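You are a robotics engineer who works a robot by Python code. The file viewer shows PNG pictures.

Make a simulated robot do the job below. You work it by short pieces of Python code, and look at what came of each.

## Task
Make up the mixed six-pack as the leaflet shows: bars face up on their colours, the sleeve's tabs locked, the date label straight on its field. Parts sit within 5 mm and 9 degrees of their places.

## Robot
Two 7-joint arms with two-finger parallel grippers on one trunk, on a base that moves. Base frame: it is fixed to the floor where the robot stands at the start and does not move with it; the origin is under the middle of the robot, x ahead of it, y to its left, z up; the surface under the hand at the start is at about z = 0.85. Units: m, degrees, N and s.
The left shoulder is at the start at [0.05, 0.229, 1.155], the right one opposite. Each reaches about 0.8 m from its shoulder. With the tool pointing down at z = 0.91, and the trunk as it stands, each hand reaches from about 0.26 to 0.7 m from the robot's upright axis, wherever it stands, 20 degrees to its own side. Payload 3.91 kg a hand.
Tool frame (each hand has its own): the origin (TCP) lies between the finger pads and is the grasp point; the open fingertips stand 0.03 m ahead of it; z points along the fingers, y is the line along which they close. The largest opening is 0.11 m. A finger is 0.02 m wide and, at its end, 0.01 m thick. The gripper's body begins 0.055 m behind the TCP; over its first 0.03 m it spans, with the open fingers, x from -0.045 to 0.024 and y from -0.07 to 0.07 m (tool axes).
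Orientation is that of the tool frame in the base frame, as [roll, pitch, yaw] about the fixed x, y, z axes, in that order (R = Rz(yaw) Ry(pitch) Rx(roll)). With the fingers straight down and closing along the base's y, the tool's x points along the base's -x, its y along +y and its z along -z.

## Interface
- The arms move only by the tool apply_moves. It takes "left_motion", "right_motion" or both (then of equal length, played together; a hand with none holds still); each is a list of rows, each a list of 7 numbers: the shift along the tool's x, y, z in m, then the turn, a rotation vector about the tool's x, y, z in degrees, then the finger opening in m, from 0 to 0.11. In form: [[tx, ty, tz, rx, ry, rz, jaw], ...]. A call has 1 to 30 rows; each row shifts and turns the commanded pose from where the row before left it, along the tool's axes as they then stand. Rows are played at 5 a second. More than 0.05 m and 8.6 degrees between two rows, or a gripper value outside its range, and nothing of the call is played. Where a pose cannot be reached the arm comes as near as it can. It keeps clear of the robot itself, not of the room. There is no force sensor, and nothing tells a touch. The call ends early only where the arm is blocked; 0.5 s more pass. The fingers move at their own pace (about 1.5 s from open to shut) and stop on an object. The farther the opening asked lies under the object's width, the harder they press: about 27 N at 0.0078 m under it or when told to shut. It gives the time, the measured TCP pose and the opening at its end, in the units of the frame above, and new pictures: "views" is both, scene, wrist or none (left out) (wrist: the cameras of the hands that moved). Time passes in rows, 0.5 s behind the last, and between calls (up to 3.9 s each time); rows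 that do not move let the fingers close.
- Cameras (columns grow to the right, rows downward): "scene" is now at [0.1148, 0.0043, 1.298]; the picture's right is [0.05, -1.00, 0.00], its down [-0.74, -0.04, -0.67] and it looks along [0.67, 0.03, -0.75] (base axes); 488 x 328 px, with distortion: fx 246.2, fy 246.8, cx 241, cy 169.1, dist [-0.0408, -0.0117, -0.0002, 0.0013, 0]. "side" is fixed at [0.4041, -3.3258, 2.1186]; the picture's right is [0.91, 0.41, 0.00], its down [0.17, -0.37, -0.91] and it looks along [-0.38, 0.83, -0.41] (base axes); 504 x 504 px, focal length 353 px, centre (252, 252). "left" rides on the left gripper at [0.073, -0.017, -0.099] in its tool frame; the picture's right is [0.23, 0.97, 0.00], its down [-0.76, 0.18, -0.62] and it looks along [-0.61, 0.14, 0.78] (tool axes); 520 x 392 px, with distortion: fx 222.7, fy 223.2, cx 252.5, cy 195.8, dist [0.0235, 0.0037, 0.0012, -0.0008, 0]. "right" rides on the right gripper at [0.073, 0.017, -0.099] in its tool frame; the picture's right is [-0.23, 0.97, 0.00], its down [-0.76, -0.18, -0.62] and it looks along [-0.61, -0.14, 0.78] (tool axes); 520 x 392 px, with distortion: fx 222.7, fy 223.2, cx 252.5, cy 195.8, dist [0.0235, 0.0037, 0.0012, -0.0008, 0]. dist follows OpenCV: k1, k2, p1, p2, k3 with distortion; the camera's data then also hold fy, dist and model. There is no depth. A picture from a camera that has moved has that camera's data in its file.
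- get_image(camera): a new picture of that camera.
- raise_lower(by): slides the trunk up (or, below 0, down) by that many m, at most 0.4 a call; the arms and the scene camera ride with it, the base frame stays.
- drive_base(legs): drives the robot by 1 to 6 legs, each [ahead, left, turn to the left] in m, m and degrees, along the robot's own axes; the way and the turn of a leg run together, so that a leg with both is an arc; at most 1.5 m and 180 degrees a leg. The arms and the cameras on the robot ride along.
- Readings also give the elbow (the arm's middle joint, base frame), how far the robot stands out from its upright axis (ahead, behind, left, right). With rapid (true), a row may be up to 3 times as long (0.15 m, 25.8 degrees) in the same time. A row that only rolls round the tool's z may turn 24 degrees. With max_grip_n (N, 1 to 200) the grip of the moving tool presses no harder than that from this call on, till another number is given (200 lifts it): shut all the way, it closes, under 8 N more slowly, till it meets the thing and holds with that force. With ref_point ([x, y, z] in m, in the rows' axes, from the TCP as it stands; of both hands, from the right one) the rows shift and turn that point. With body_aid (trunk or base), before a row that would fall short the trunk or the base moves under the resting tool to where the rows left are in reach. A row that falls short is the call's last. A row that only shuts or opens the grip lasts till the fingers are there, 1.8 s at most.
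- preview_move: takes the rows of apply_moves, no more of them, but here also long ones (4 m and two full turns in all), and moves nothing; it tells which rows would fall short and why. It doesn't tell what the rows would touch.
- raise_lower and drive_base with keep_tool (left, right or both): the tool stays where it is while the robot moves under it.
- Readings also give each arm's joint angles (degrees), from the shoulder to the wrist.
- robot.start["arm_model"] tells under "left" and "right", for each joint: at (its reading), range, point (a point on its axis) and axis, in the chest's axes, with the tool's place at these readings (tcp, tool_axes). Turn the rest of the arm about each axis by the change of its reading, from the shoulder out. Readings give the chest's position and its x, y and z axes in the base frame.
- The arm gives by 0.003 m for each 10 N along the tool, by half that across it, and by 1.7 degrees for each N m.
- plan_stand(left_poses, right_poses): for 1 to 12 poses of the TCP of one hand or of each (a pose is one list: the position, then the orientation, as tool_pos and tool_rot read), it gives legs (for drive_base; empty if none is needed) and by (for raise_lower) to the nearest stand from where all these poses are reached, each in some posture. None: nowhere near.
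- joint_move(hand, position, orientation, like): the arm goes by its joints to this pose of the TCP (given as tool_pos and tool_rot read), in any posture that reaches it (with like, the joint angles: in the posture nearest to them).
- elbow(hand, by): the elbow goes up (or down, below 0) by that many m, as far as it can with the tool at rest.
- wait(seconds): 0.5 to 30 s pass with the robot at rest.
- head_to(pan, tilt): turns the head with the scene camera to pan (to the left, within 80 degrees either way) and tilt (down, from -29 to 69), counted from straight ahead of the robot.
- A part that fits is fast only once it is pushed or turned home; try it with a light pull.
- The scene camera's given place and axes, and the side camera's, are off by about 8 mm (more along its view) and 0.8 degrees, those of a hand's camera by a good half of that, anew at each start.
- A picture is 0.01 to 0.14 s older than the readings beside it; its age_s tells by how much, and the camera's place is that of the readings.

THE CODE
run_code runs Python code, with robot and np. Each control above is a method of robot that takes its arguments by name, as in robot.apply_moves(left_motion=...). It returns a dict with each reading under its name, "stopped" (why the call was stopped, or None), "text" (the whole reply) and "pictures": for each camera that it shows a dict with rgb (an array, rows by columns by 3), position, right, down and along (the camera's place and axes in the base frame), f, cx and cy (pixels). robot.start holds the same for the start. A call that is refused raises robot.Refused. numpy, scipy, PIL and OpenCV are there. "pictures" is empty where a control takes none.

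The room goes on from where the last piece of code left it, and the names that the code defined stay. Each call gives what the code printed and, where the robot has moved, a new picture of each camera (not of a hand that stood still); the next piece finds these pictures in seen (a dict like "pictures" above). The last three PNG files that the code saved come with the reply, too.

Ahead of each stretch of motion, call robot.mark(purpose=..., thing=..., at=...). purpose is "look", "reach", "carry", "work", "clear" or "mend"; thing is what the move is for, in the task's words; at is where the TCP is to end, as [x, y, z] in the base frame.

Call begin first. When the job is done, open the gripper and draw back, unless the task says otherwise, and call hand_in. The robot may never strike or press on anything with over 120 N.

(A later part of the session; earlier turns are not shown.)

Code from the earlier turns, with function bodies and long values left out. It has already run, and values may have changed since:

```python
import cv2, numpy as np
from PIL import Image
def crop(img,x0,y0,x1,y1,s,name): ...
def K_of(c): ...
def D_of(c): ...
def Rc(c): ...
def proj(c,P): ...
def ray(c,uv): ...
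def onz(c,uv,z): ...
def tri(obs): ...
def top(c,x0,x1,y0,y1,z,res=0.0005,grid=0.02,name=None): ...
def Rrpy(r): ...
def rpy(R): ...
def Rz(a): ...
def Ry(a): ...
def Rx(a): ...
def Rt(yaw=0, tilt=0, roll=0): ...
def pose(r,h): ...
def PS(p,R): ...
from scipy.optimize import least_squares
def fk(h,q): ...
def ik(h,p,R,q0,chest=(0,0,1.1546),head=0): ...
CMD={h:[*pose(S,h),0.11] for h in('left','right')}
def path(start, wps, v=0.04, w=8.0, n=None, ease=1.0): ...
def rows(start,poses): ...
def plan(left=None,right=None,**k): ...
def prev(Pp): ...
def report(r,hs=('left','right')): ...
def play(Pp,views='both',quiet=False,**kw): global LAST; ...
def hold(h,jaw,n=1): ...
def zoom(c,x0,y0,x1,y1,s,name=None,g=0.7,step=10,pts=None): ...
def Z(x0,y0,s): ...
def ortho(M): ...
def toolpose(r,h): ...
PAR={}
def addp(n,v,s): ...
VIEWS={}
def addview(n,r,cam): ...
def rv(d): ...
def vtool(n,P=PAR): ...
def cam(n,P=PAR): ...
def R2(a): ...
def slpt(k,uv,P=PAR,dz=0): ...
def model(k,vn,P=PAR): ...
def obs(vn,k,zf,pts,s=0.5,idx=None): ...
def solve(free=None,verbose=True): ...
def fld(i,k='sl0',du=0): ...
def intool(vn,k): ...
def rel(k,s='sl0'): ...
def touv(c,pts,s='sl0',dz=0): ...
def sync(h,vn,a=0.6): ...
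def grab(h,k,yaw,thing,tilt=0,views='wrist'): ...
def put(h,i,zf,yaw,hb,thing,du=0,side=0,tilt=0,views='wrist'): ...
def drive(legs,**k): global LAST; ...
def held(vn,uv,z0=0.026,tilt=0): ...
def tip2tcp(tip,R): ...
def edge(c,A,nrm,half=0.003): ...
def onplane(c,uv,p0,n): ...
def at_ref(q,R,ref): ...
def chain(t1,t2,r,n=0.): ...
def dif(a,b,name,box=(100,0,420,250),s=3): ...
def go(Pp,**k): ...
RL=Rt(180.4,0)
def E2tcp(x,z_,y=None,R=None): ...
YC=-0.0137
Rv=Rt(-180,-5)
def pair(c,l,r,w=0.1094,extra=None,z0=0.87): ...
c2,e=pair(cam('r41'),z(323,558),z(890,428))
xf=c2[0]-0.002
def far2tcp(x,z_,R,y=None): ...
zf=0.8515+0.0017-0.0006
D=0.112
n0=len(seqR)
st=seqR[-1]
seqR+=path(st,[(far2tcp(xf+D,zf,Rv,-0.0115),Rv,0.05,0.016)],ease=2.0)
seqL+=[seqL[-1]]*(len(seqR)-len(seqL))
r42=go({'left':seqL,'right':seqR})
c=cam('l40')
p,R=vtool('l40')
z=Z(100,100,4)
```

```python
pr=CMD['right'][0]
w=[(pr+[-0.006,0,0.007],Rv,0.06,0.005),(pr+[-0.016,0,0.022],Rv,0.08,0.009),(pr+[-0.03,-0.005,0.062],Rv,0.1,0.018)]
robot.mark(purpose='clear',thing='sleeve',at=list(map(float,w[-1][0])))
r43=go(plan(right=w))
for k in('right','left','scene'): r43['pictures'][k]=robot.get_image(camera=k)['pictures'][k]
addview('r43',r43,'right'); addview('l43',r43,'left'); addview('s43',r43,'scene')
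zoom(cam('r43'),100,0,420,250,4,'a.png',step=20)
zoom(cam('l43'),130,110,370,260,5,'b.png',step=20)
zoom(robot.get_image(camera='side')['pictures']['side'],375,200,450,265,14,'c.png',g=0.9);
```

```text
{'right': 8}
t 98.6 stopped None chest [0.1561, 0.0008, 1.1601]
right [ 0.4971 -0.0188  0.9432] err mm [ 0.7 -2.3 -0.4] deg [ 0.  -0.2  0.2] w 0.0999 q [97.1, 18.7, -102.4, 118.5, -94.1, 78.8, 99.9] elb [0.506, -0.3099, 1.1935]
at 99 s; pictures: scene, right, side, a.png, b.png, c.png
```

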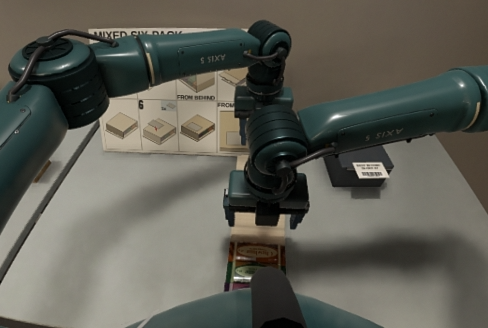

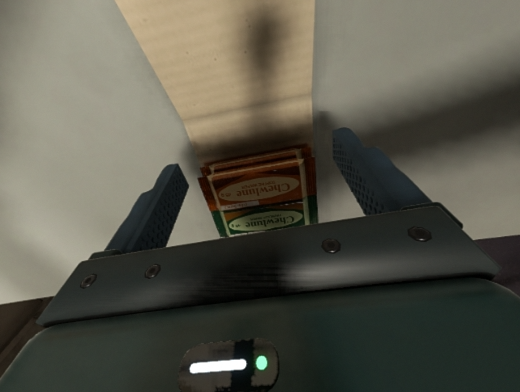

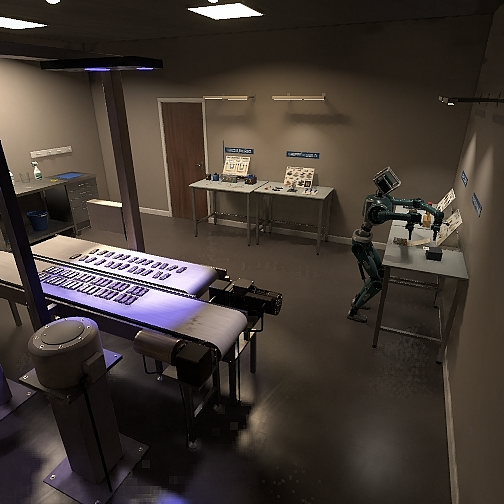

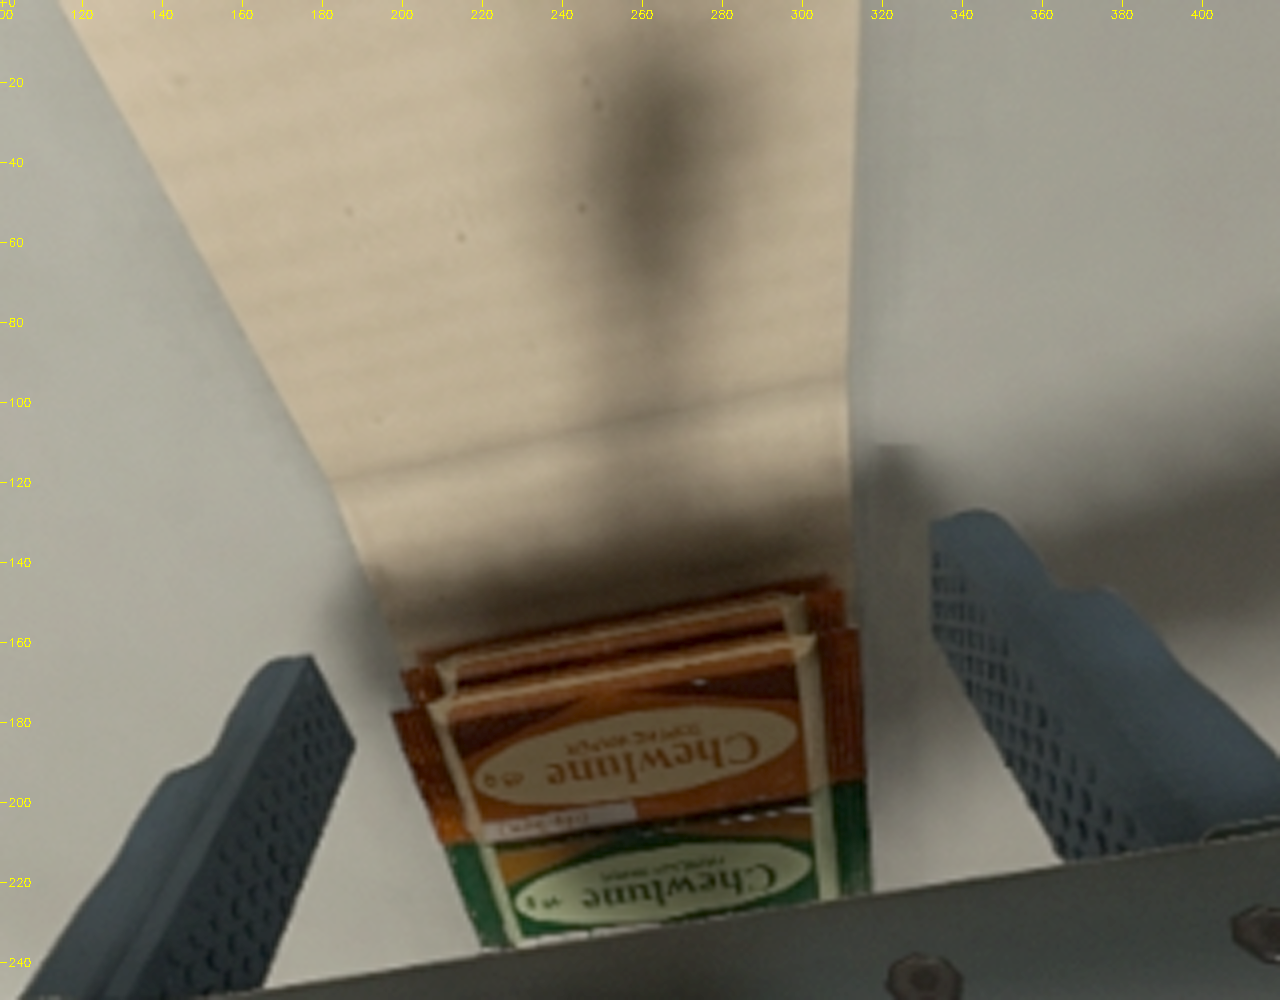

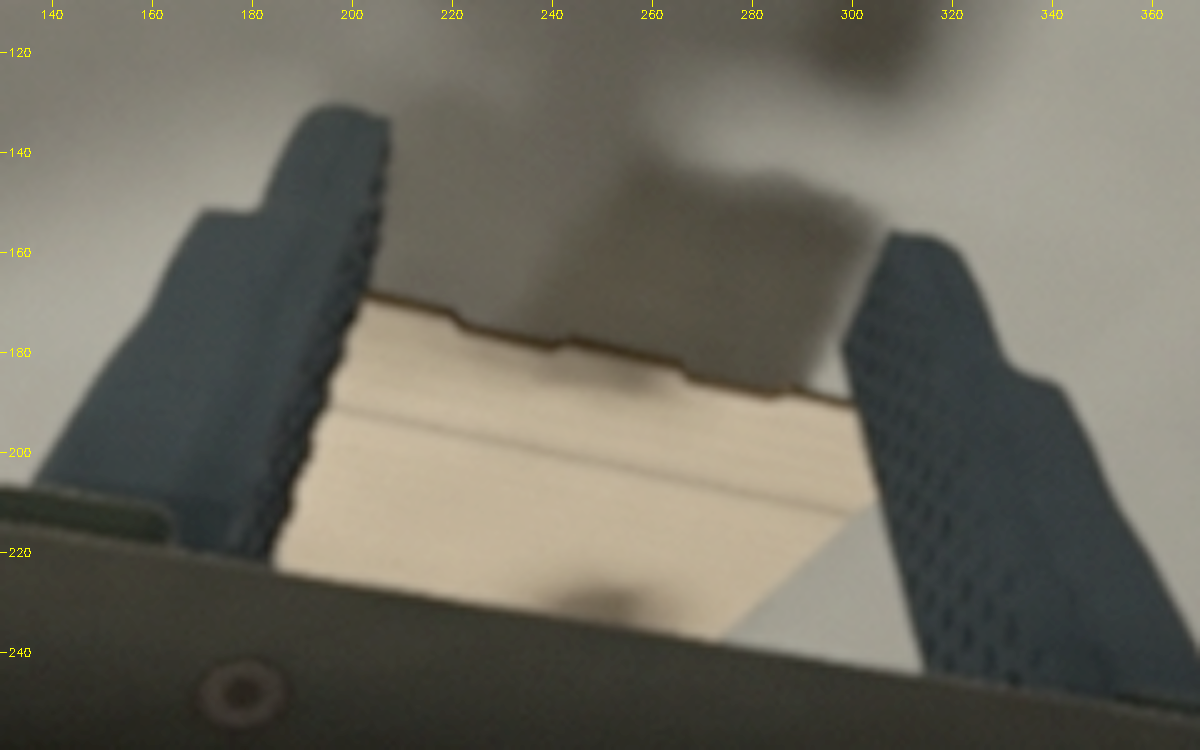

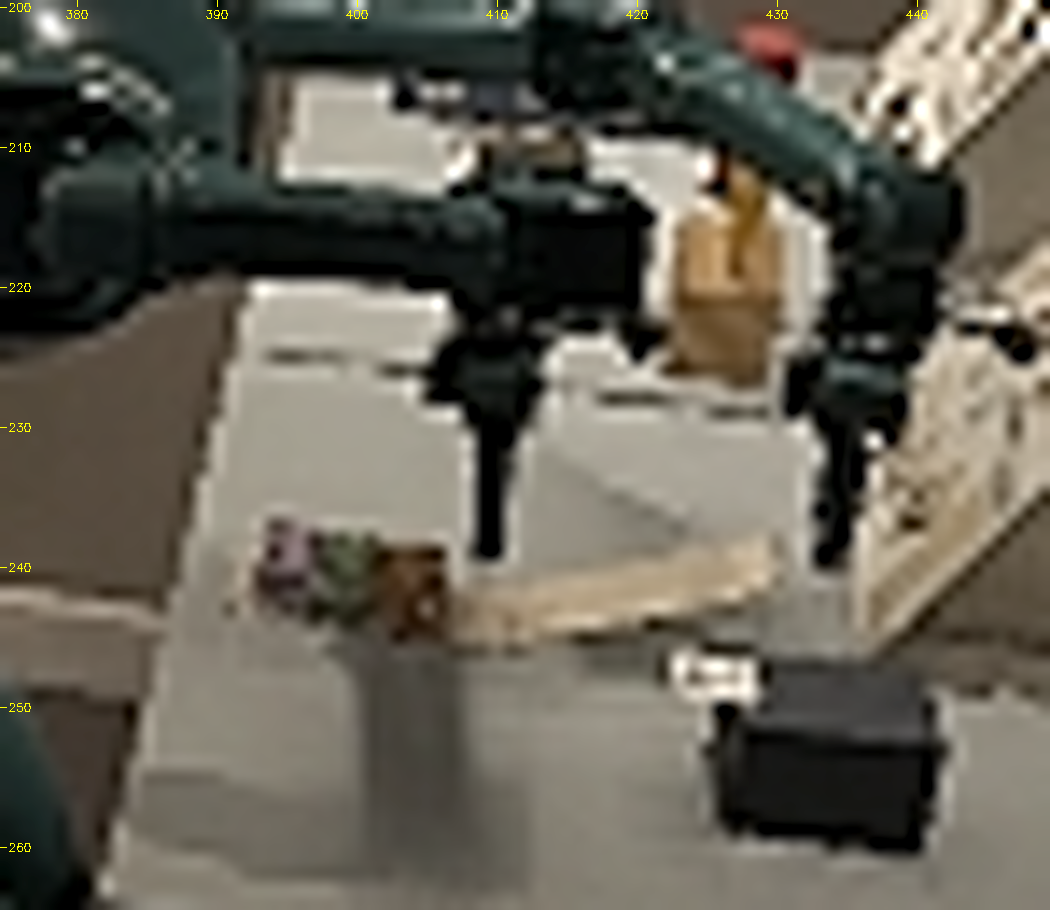

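```python
z=Z(100,0,4); c=cam('r43'); zq=Z(130,110,5); cl=cam('l43')
c2,e=pair(c,z(332,484),z(847,377)); print('crease2',c2,e)
Yn=np.array([0,1.,0]); yc=c2[1]
print('lid left edge',onplane(c,[z(62,0),z(200,250)],np.array([0,yc+0.0547,0]),Yn),'right',onplane(c,[z(860,0),z(853,190)],np.array([0,yc-0.0547,0]),Yn))
print('wall edge',onplane(c,[z(398,655)],np.array([0,yc+0.0547,0]),Yn),onz(c,[z(398,655),z(856,610)],0.8515))
print('T1',onz(c,[z(400,673),z(841,589)],0.860),'T2',onz(c,[z(390,712),z(859,628),z(441,846),z(866,779)],0.8755),'H2',onz(c,[z(485,947)],0.8755))
print('c3 via left cam',onplane(cl,[zq(850,514),zq(722,638)],np.array([0,yc-0.0547,0]),Yn))
print('middle tab',pair(cl,zq(566,344),zq(682,368),w=0.018,z0=0.92), pair(cl,zq(452,319),zq(790,392),w=0.054,z0=0.92))
```

```text
crease2 [ 0.5227 -0.0134  0.8545] [ 0.5  2.1 -0.5 -1.9]
lid left edge [[0.6001 0.0413 0.8808]
 [0.569  0.0413 0.8704]] right [[ 0.5742 -0.0681  0.8868]
 [ 0.5526 -0.0681  0.8741]]
wall edge [[0.4836 0.0413 0.8548]] [[ 0.4823  0.0426  0.8515]
 [ 0.47   -0.0668  0.8515]]
T1 [[ 0.4811  0.0405  0.86  ]
 [ 0.4795 -0.0626  0.86  ]] T2 [[ 0.479   0.0399  0.8755]
 [ 0.4768 -0.0632  0.8755]
 [ 0.441   0.0411  0.8755]
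 [ 0.4389 -0.0618  0.8755]] H2 [[0.4065 0.0407 0.8755]]
c3 via left cam [[ 0.6373 -0.0681  0.9063]
 [ 0.5633 -0.0681  0.8743]]
middle tab (array([ 0.6714, -0.0167,  0.9202]), array([-0. ,  0.1,  0. , -0.1])) (array([ 0.6687, -0.0174,  0.9163]), array([-0.1,  0.4,  0.1, -0.5]))
at 99 s; pictures: none, as the robot has not moved
```

```python
ims=[]
for vn in ['r4','l11','l21','r23','r0']:
    c=cam(vn); ims.append(top(c,0.4522+0.040,0.4522+0.125,-0.045,0.025,PAR['zs'][0],0.00025,0))
A=np.hstack(ims).astype(float); A=np.clip((A-A.mean())*2.2+140,0,255).astype(np.uint8)
for u in range(40,125,5):
    r=int(round((125-u)/0.25)); cv2.line(A,(0,r),(12,r),(255,0,0),1); cv2.putText(A,str(u),(14,r+4),0,0.4,(255,0,0),1)
    for k in range(1,5): cv2.line(A,(280*k-6,r),(280*k+6,r),(255,0,0),1)
Image.fromarray(cv2.resize(A,None,fx=1.3,fy=1.3)).save('a.png')
for vn,im in zip(['r4','l11','l21','r23','r0'],ims):
    p=im[:,20:260].astype(float).mean((1,2)); u=125-np.arange(len(p))*0.25
    for a,b in((56,70),(90,106)):
        m=(u>a)&(u<b); q=p[m]-np.polyval(np.polyfit(u[m][[0,1,2,-3,-2,-1]],p[m][[0,1,2,-3,-2,-1]],1),u[m]); print(vn,u[m][q.argmin()],q.min().round(1),end='; ')
    print()
# the leaflet's top view, squared up
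c=cam('r37'); z=Z(0,0,4); zoom(cam('l17'),430,0,520,110,8,'b.png')
zoom(cam('s18'),212,100,262,155,18,'c.png',g=1);
```

```text
r4 60.75 -16.1; r4 105.75 0.0; 
l11 60.5 -13.9; l11 105.75 0.0; 
l21 56.75 -1.0; l21 97.75 -17.2; 
r23 69.75 -0.7; r23 97.5 -17.4; 
r0 60.5 -15.5; r0 96.0 -20.5;
at 99 s; pictures: a.png, b.png, c.png
```

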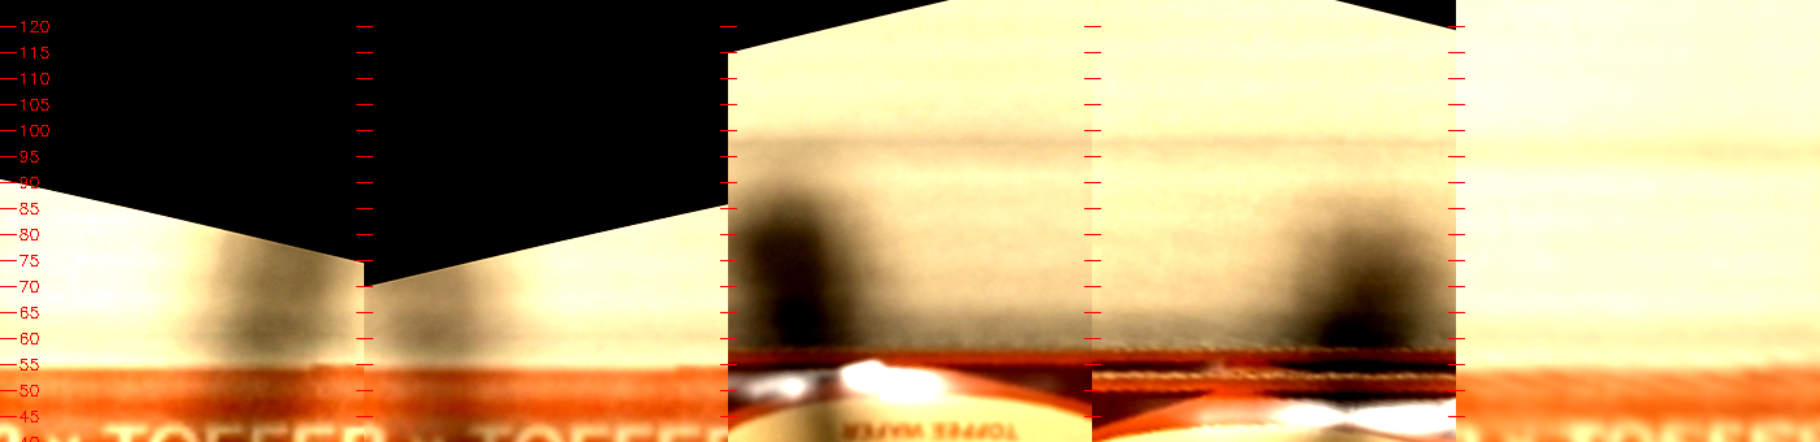

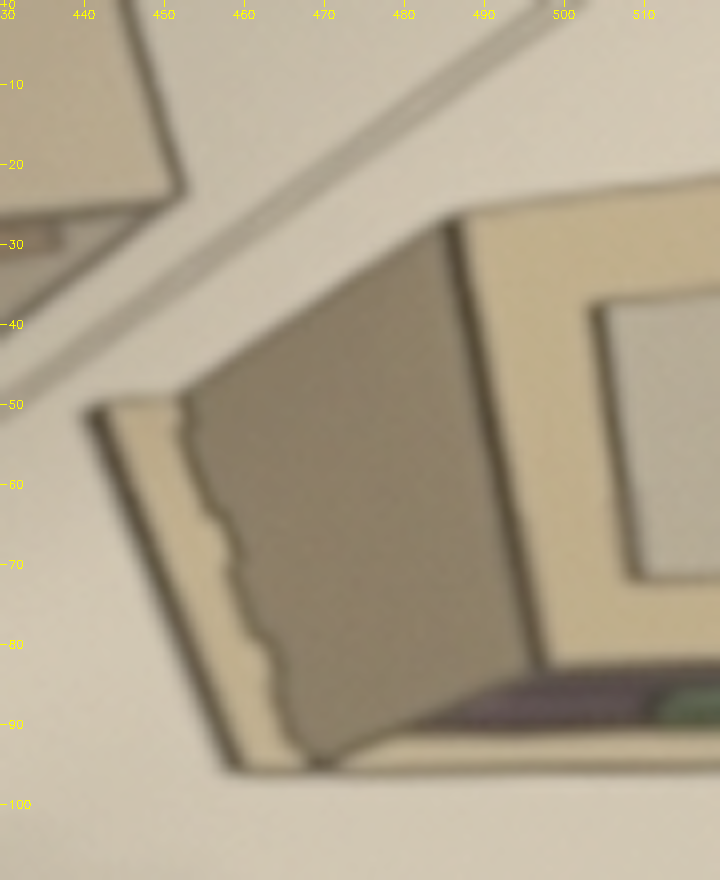

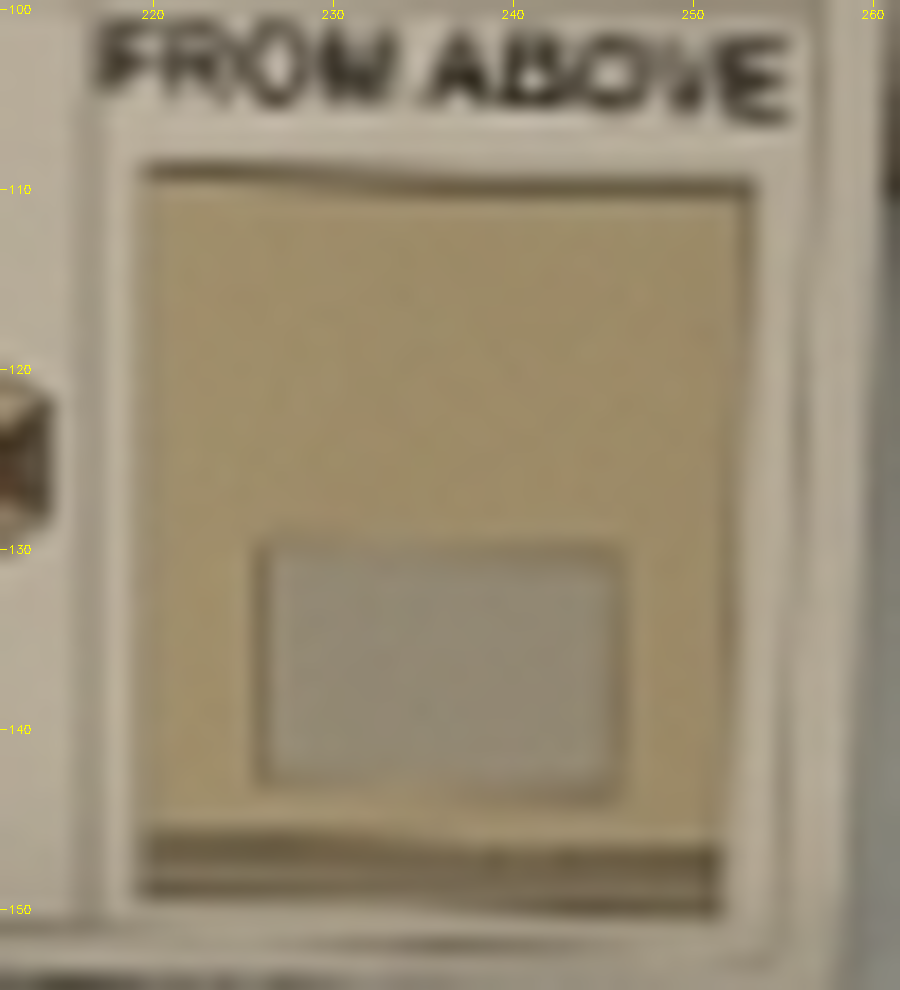

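```python
z=Z(100,0,4)
for vn,pts,x1 in [('r23',[(620,740),(851,606),(392,692)],0.4522+0.0606),('r41',[(665,876),(490,848)],0.429-0.037*np.cos(np.radians(13))),('r43',[(635,811),(800,733),(472,780)],0.5227-0.0369)]:
    W=onz(cam(vn),[z(*q) for q in pts],0.8815); print(vn,((W[:,0]-x1)*1000+60.6).round(1),W[:,1].round(4))
top(cam('r43'),0.39,0.56,-0.085,0.06,0.8755,0.0002,0.01,'a.png')
top(cam('r43'),0.39,0.56,-0.085,0.06,0.8545,0.0002,0.01,'b.png');
```

```text
r23 [23.4 37.4 38.8] [-0.0078 -0.0464  0.0264]
r41 [21.6 36.9] [-0.0111  0.0233]
r43 [20.1 32.8 36.2] [-0.0087 -0.048   0.0255]
at 99 s; pictures: a.png, b.png
```

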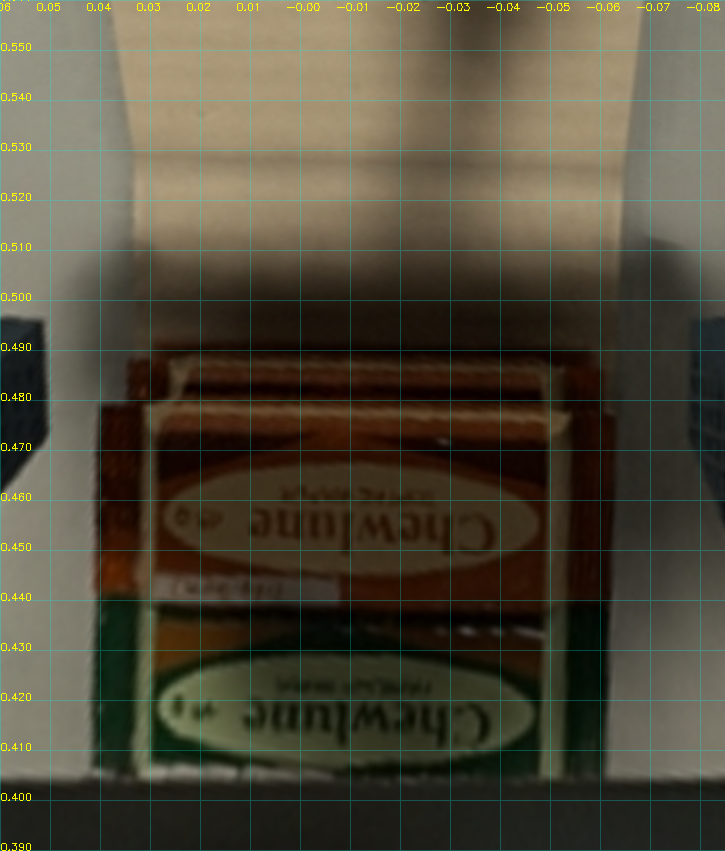

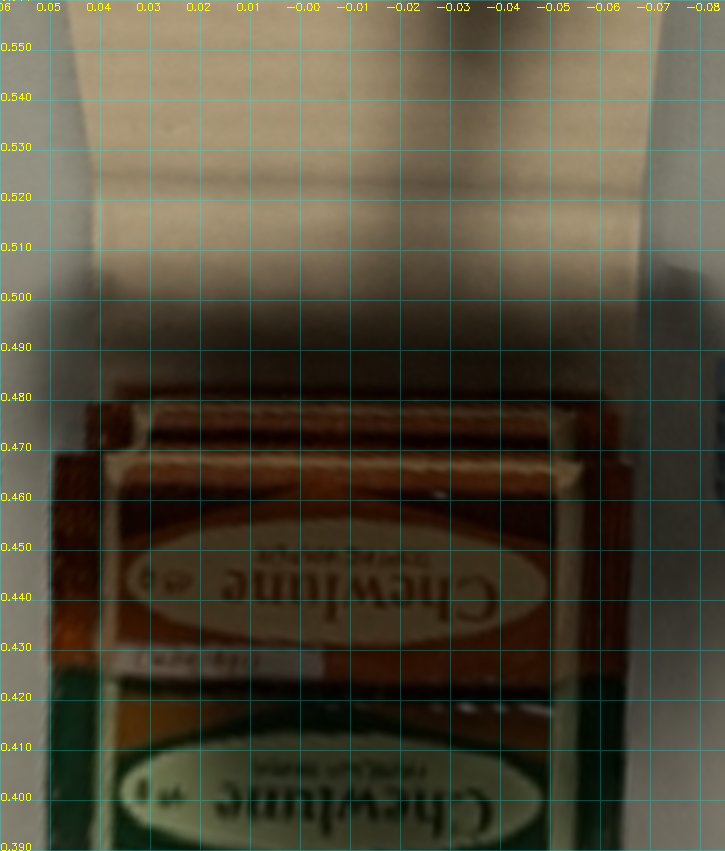

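```python
sync('left','l43',0.7); sync('right','r43',0.7)
X1=0.4858; Z1=0.8512; LW=0.037; LT=0.1214; LF=0.0373; YAW=-1.3
def yline(x): return -0.0134+np.tan(np.radians(YAW))*(x-0.5227)
def RLt(t): return Rz(YAW)@Ry(t)@Rt(90)      # t>0: fingers lean toward the robot
print(RLt(9)[:,2],RLt(9)[:,1])
def N2tcp(x,z_,R,w,off=(0.0143,0.0)):  # a point of the near finger: off = (outward of its pad, up from its tip)
    return np.array([x,yline(x),z_])-R@[0,w/2+off[0],0.03-off[1]]
W0=0.004; R0=RLt(0)
tl=N2tcp(0.6745,0.864,R0,W0); print(tl)
Pp=plan(left=[([0.697,-0.014,0.958],Rt(135),W0),([0.694,-0.017,0.925],Rt(97),W0),(tl,R0,W0,0.016)],
        right=[([0.492,-0.12,0.962],Rt(-180,-8),0.08,0.035),([0.495,-0.225,0.97],Rt(-180,-12),0.056,0.03),([0.495,-0.226,0.97],Rt(-180,-12),0.056,0.0002)])
for a,b in zip(Pp['left'],Pp['right']): print(a[0].round(3),round(a[2],3),round(rpy(a[1])[2]),b[0].round(3))
robot.mark(purpose='reach',thing="sleeve's flap",at=list(map(float,tl)))
r44=go(Pp,max_grip_n=200)
addview('l44',r44,'left'); addview('s44',r44,'scene')
zoom(cam('l44'),120,20,520,250,3,'a.png',step=20)
zoom(cam('s44'),200,110,320,300,6,'b.png',g=0.8);
```

```text
left off mm [ 0.9 -0.2 -1.4] [ 0.16 -0.1  -0.06]
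right off mm [ 1.3 -1.6 -0.5] [ 0.01 -0.27  0.07]
[-0.1564  0.0035 -0.9877] [-0.9874  0.0224  0.1564]
[ 0.6908 -0.0172  0.894 ]
[ 0.696 -0.012  0.961] 0.057 -3 [ 0.496 -0.034  0.947]
[ 0.696 -0.012  0.961] 0.047 -11 [ 0.494 -0.065  0.953]
[ 0.697 -0.012  0.96 ] 0.038 -19 [ 0.492 -0.095  0.959]
[ 0.697 -0.013  0.96 ] 0.028 -26 [ 0.492 -0.124  0.962]
[ 0.697 -0.013  0.959] 0.018 -34 [ 0.493 -0.157  0.965]
[ 0.697 -0.014  0.958] 0.008 -42 [ 0.494 -0.191  0.968]
[ 0.697 -0.014  0.957] 0.004 -49 [ 0.495 -0.217  0.969]
[ 0.697 -0.015  0.953] 0.004 -57 [ 0.495 -0.225  0.97 ]
[ 0.696 -0.016  0.947] 0.004 -64 [ 0.495 -0.225  0.97 ]
[ 0.695 -0.016  0.939] 0.004 -72 [ 0.495 -0.226  0.97 ]
[ 0.694 -0.017  0.929] 0.004 -80 [ 0.495 -0.226  0.97 ]
[ 0.693 -0.017  0.919] 0.004 -85 [ 0.495 -0.226  0.97 ]
[ 0.692 -0.017  0.903] 0.004 -89 [ 0.495 -0.226  0.97 ]
[ 0.691 -0.017  0.894] 0.004 -91 [ 0.495 -0.226  0.97 ]
{'left': 14, 'right': 14}
t 101.9 stopped None chest [0.1561, 0.0008, 1.1601]
left [ 0.6887 -0.0175  0.8937] err mm [-2.1 -0.3 -0.3] deg [0.1 0.1 0.2] w 0.004 q [85.6, 2.6, -98.4, 60.3, -89.6, 80.4, -33.0] elb [0.5142, 0.2245, 1.131]
right [ 0.495  -0.2249  0.9689] err mm [ 0.   1.1 -1.1] deg [0.1  0.4  0.12] w 0.0558 q [102.2, 66.0, -104.7, 139.4, -100.6, 80.5, 74.0] elb [0.3491, -0.5046, 1.1858]
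at 102 s; pictures: scene, right, left, side, a.png, b.png
```

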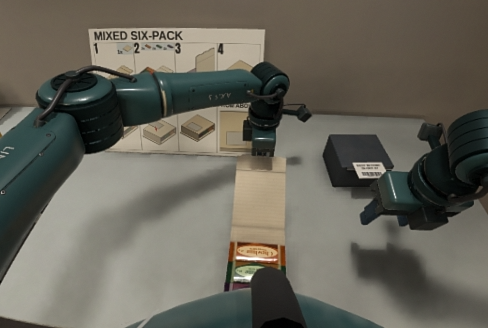

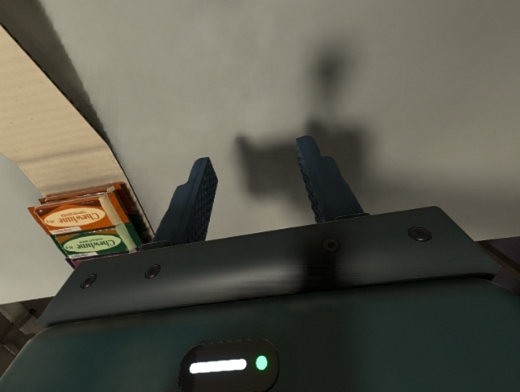

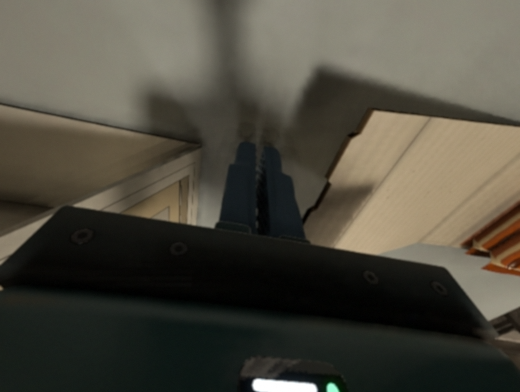

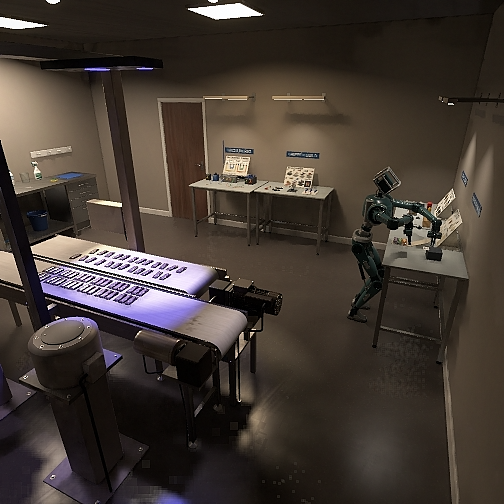

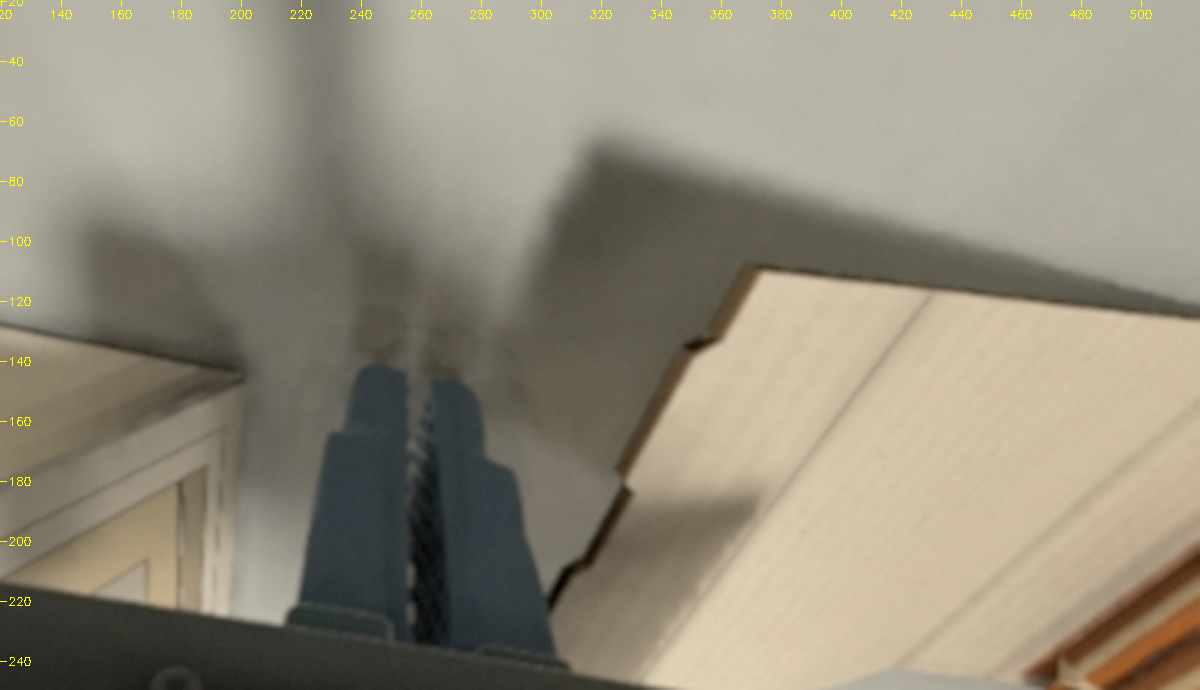

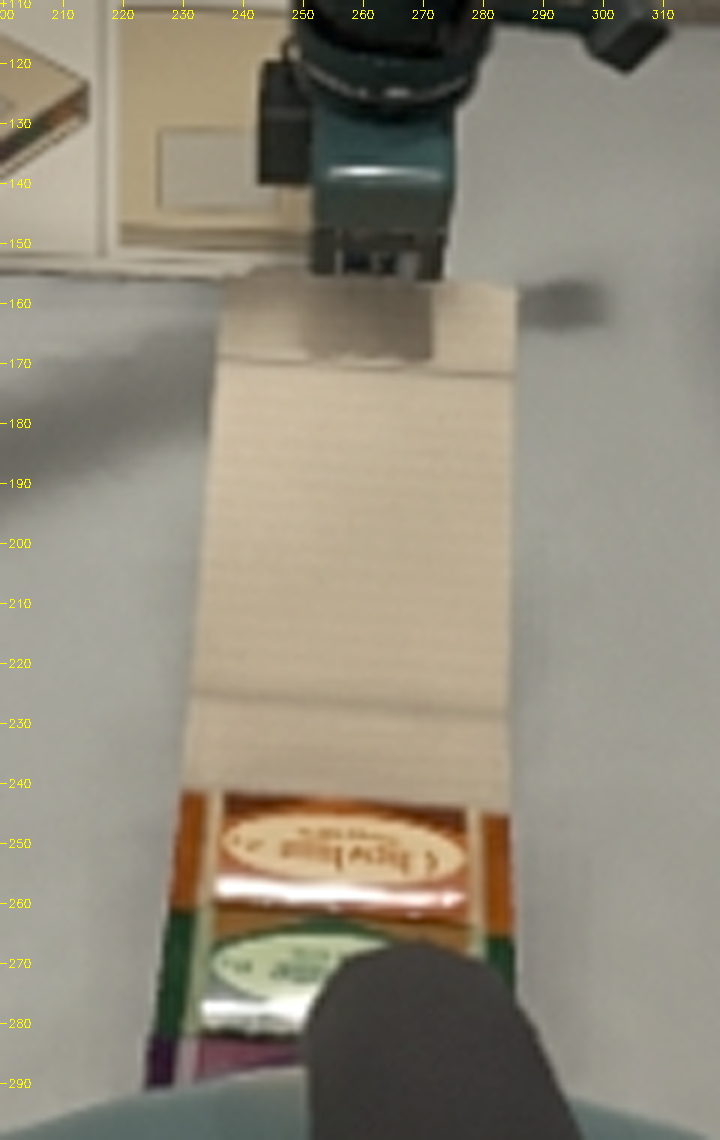

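```python
import inspect
rs={k:robot.get_image(camera=k) for k in ['scene','left','right','side']}
cs={k:rs[k]['pictures'][k] for k in rs}
zoom(cs['scene'],140,90,360,260,5,'a.png')
zoom(cs['left'],0,0,520,392,2,'b.png',step=20)
zoom(cs['right'],0,0,520,392,2,'c.png',step=20)
print(rs['left']['text'])
```

```text
taken
at 102 s; pictures: a.png, b.png, c.png
```

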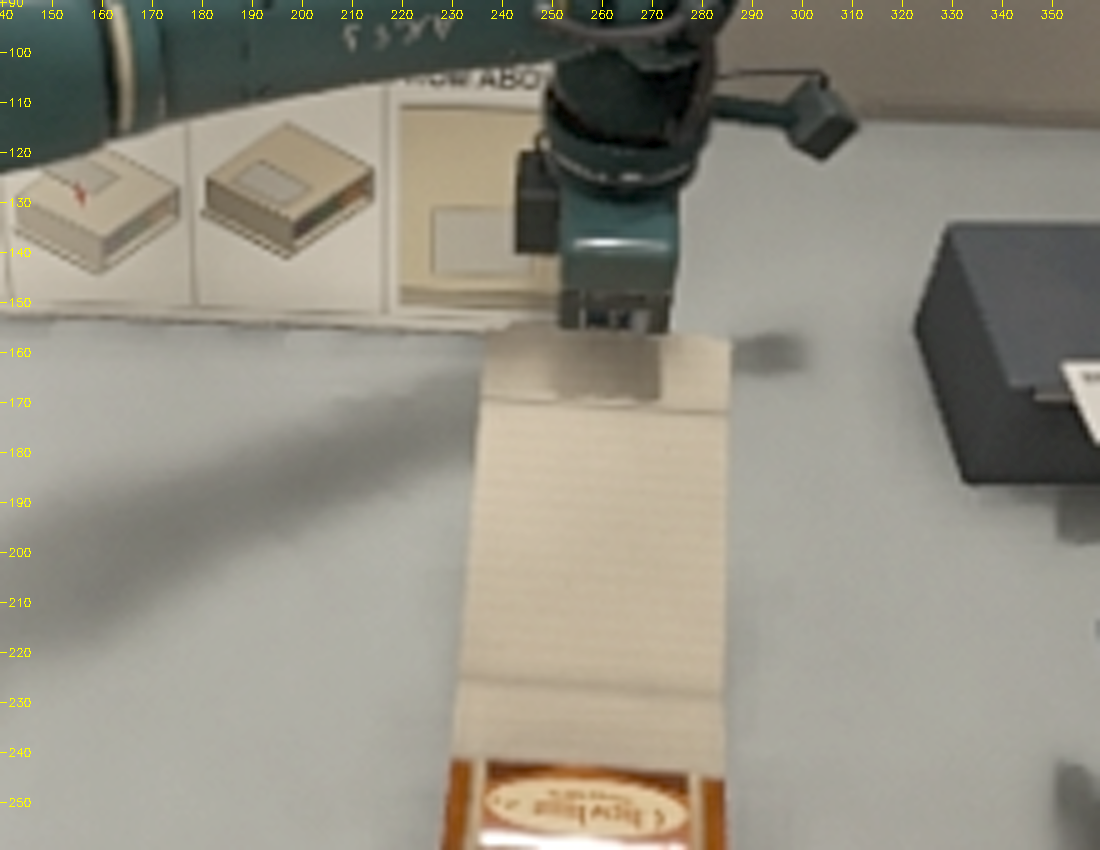

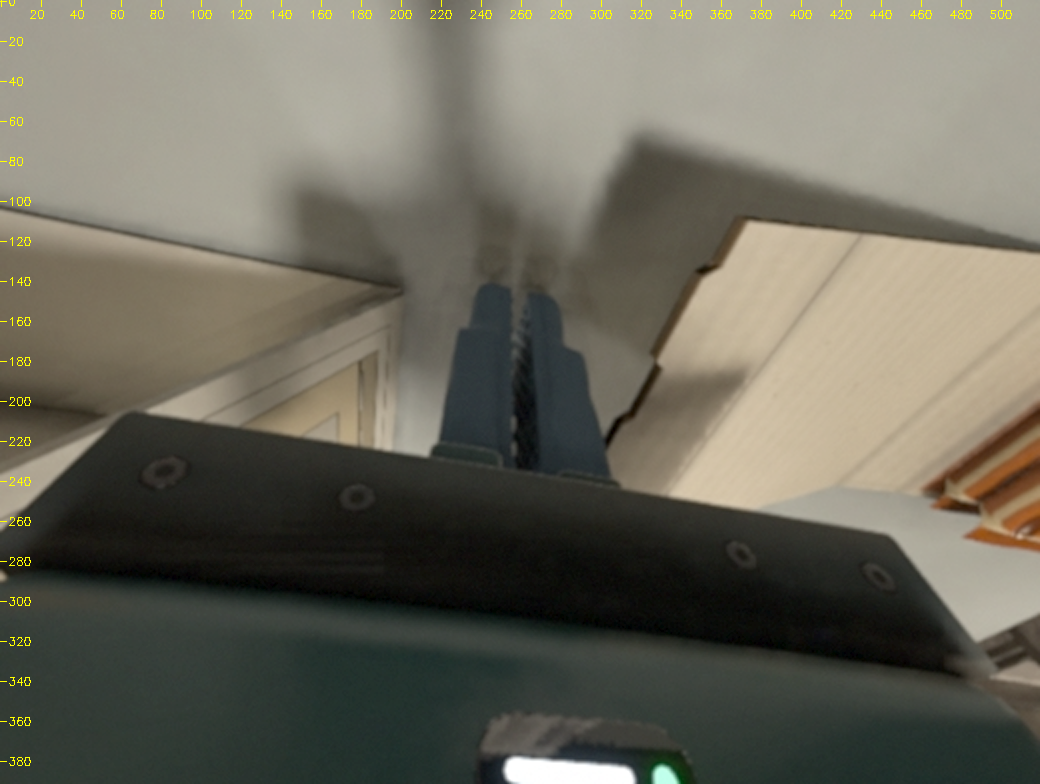

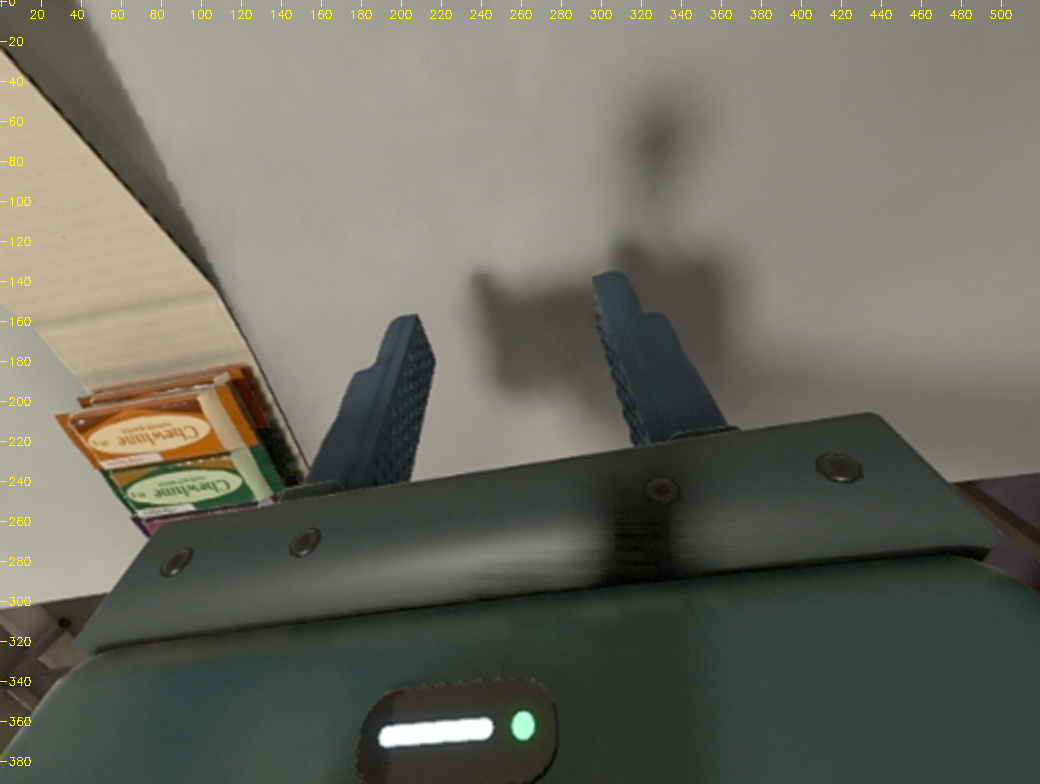

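```python
R=RLt(0)
def tabwp(t1,t2,ov,v=0.022):
    p=chain(t1,t2,LT+LF); return (N2tcp(p[0],p[2],R,W0,off=(0.0143,ov)),R,W0,v)
print(tabwp(5,19,0.054)[0],CMD['left'][0])
wps=[tabwp(7,21,0.0525,0.012),tabwp(12,25,0.050),tabwp(20,31,0.047)]
for w in wps: print(w[0].round(4))
robot.mark(purpose='work',thing='sleeve back wall and top',at=[float(a) for a in wps[-1][0]])
s_before=cs['scene']; r_before=cs['right']
r=go(plan(left=wps))
addview('l45',r,'left'); addview('s45',r,'scene')
rr=robot.get_image(camera='right')['pictures']['right']
a=zoom(r_before,0,100,200,300,3); b=zoom(rr,0,100,200,300,3); Image.fromarray(np.hstack([a,b])).save('a.png')
```

```text
[ 0.6839 -0.0171  0.895 ] [ 0.6908 -0.0172  0.894 ]
[ 0.6789 -0.0169  0.9077]
[ 0.665  -0.0166  0.9344]
[ 0.6367 -0.016   0.9702]
{'left': 6}
t 103.5 stopped None chest [0.1561, 0.0008, 1.1601]
left [ 0.6358 -0.0157  0.9732] err mm [-0.9  0.3  3. ] deg [-0.  -0.   0.3] w 0.0039 q [93.5, 9.5, -94.6, 80.0, -86.0, 86.7, -20.6] elb [0.5183, 0.2635, 1.1806]
at 104 s; pictures: scene, left, side, a.png
```

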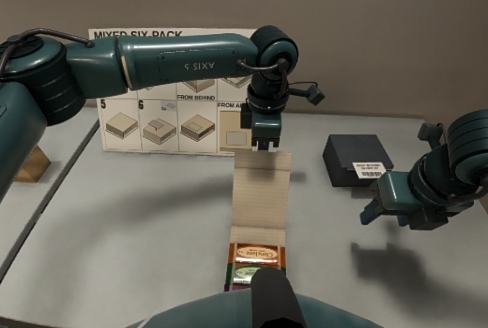

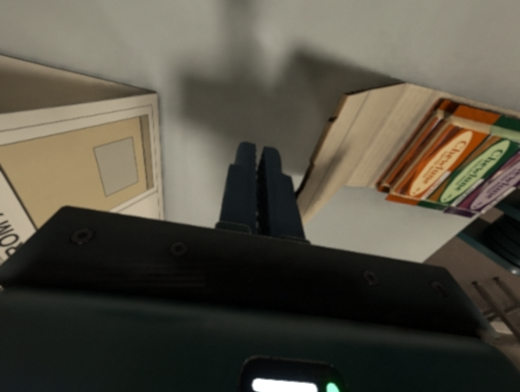

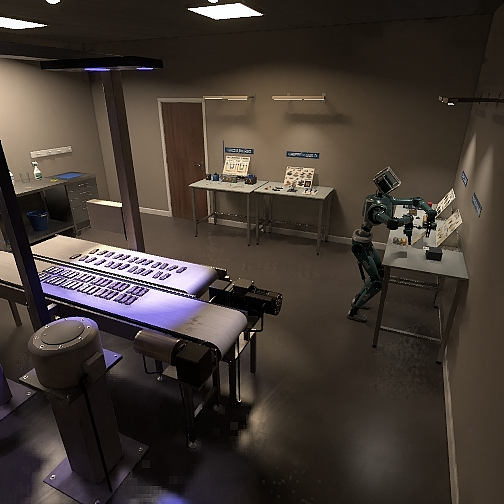

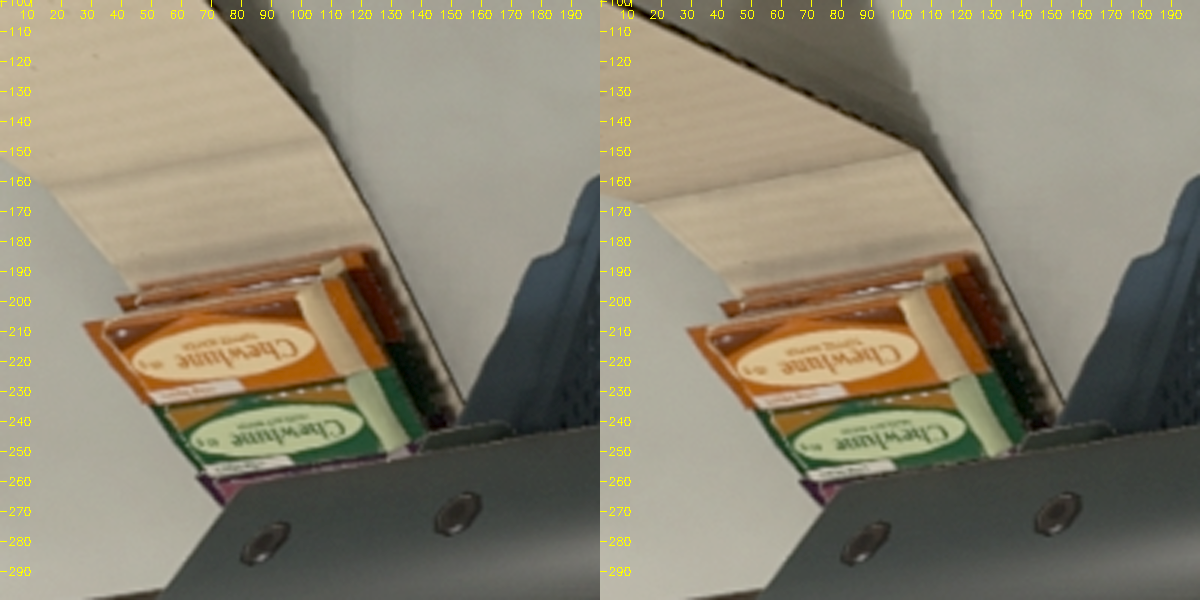

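```python
def sleeve_pts(x1,y1,yaw,t1,t2,t3,hw=0.05465):
    a,b,c_=np.radians([t1,t1+t2,t1+t2+t3]); Rr=Rz(yaw)
    o={}
    p1=np.array([0,0,0.]); p2=p1+LW*np.array([np.cos(a),0,np.sin(a)]); p3=p2+LT*np.array([np.cos(b),0,np.sin(b)])
    d=np.array([np.cos(c_),0,np.sin(c_)]); p4=p3+0.0344*d; p5=p3+LF*d; p0=np.array([-0.1336,0,0])
    for n,p in dict(f=p0,c1=p1,c2=p2,c3=p3,e=p4).items():
        for s,k in((1,'L'),(-1,'R')): o[n+k]=np.array([x1,y1,Z1])+Rr@(p+[0,s*hw,0])
    for n,v in dict(tM=0,tL=0.0357,tR=-0.0357).items(): o[n]=np.array([x1,y1,Z1])+Rr@(p5+[0,v,0])
    return o
ST=[X1-0.001,yline(X1),YAW,15,33,5]
o=sleeve_pts(*ST); P=np.array(list(o.values()))
rr_r=robot.get_image(camera='right')
print(rr_r.keys())
cl=cam('l45'); csn=cam('s45')
zoom(cl,260,60,480,240,5,'a.png',pts=proj(cl,P))
zoom(csn,200,130,320,300,6,'b.png',pts=proj(csn,P))
print([k for k in VIEWS if VIEWS[k]['cam']=='right'][-5:])
```

```text
dict_keys(['stopped', 'text', 'taken', 'pictures'])
['r32', 'r37', 'r41', 'r42', 'r43']
at 104 s; pictures: a.png, b.png
```

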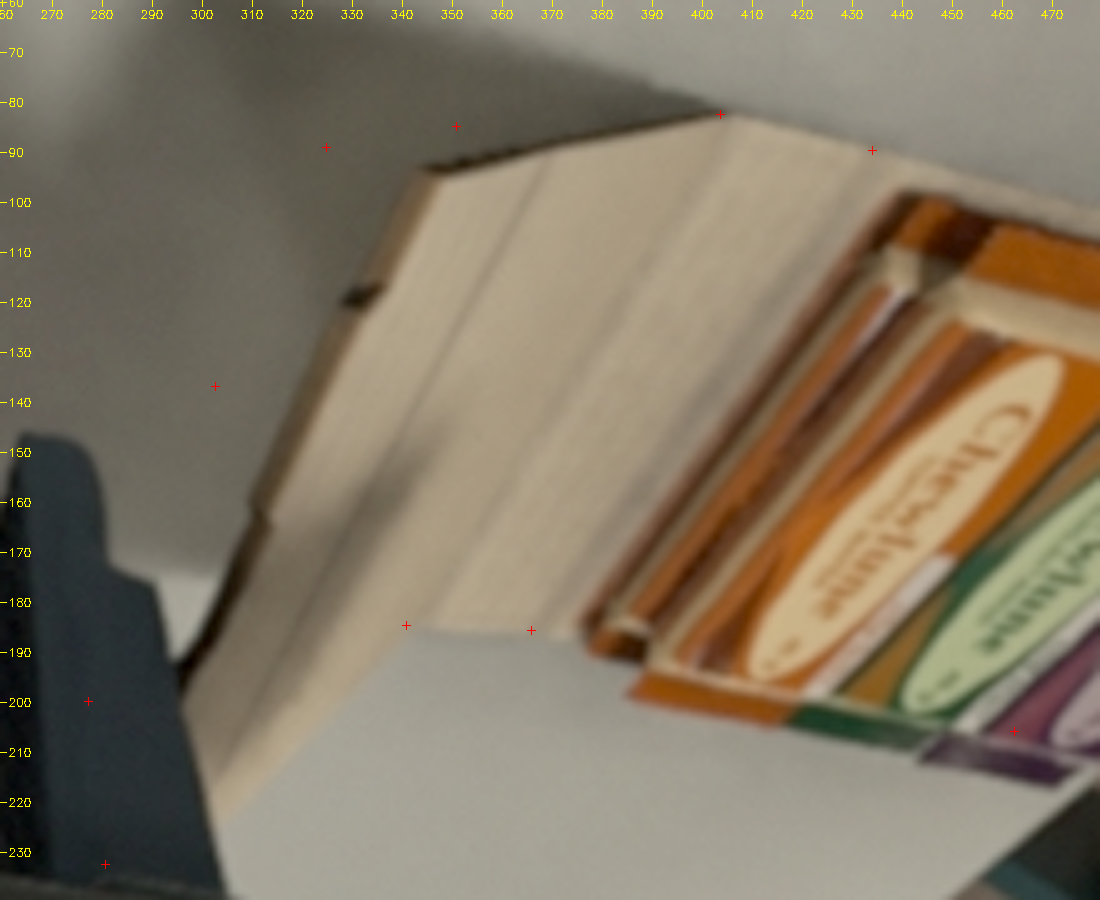

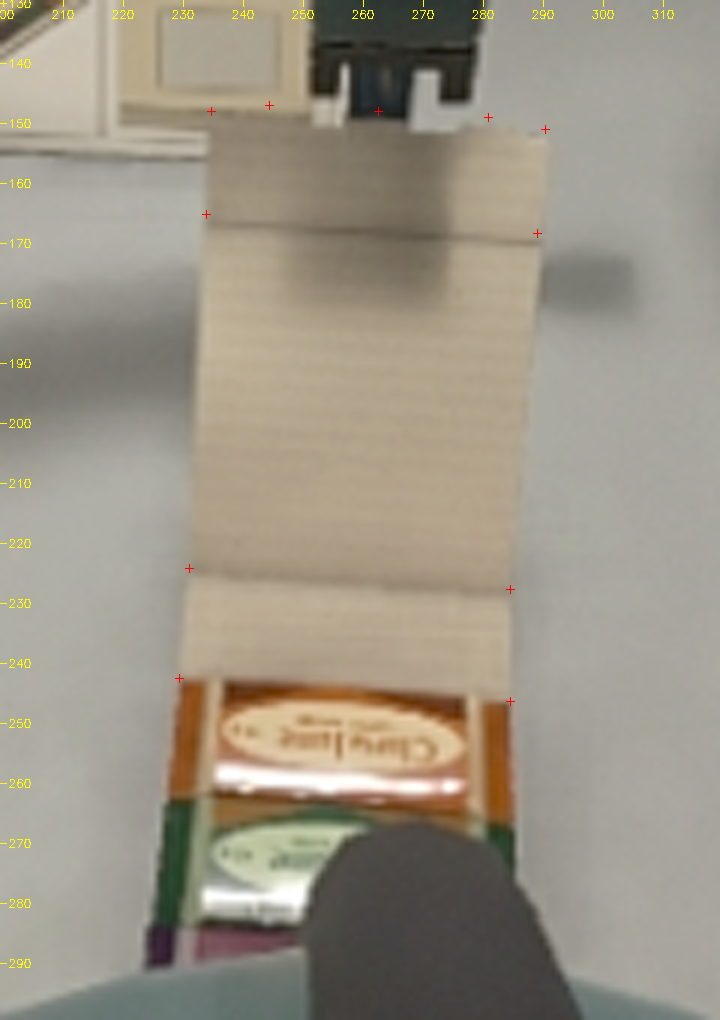

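```python
def fitchain(ob,x0,prior=(0.003,0.003,1.0,30,30,30)):
    def f(x):
        o=sleeve_pts(*x); e=[proj(c,o[k])[0]-np.array(uv) for c,k,uv in ob]
        return np.r_[np.concatenate(e),(np.array(x)-x0)/prior]
    s=least_squares(f,x0,x_scale=[.001,.001,1,1,1,1]); print(s.x.round(4)); print(s.fun[:-6].reshape(-1,2).round(1).tolist()); return list(s.x)
ob=[(cl,'eR',(348,94.5)),(cl,'c3R',(370,89.5)),(cl,'c2R',(406,82.5)),(cl,'c1R',(435,90)),(cl,'c2L',(342.5,185.5)),(cl,'c1L',(367,187)),
    (csn,'c3L',(233.8,166.6)),(csn,'c3R',(289.8,170)),(csn,'c2L',(231,225)),(csn,'c2R',(284.5,228.5)),(csn,'eR',(291,152.5))]
ST=fitchain(ob,ST)
o=sleeve_pts(*ST); print(o['tM'],o['c3R'],o['c2R'])
p,Rm=vtool('l45'); print(p, p+Rm@[0,W0/2+0.0143,0.03])
```

```text
[ 0.483  -0.0124 -1.7298 15.0686 36.3483  1.005 ]
[[-0.1, 0.3], [-0.1, 0.2], [0.1, 0.3], [1.0, 0.3], [-0.5, -0.8], [-0.2, -1.1], [0.1, -0.4], [0.1, -0.3], [0.1, -0.2], [0.2, 0.2], [0.5, -0.4]]
[ 0.6172 -0.0164  0.9853] [ 0.5928 -0.0704  0.9557] [ 0.5171 -0.0681  0.8608]
[ 0.6355 -0.0163  0.9726] [ 0.6193 -0.016   0.9426]
at 104 s; pictures: none, as the robot has not moved
```

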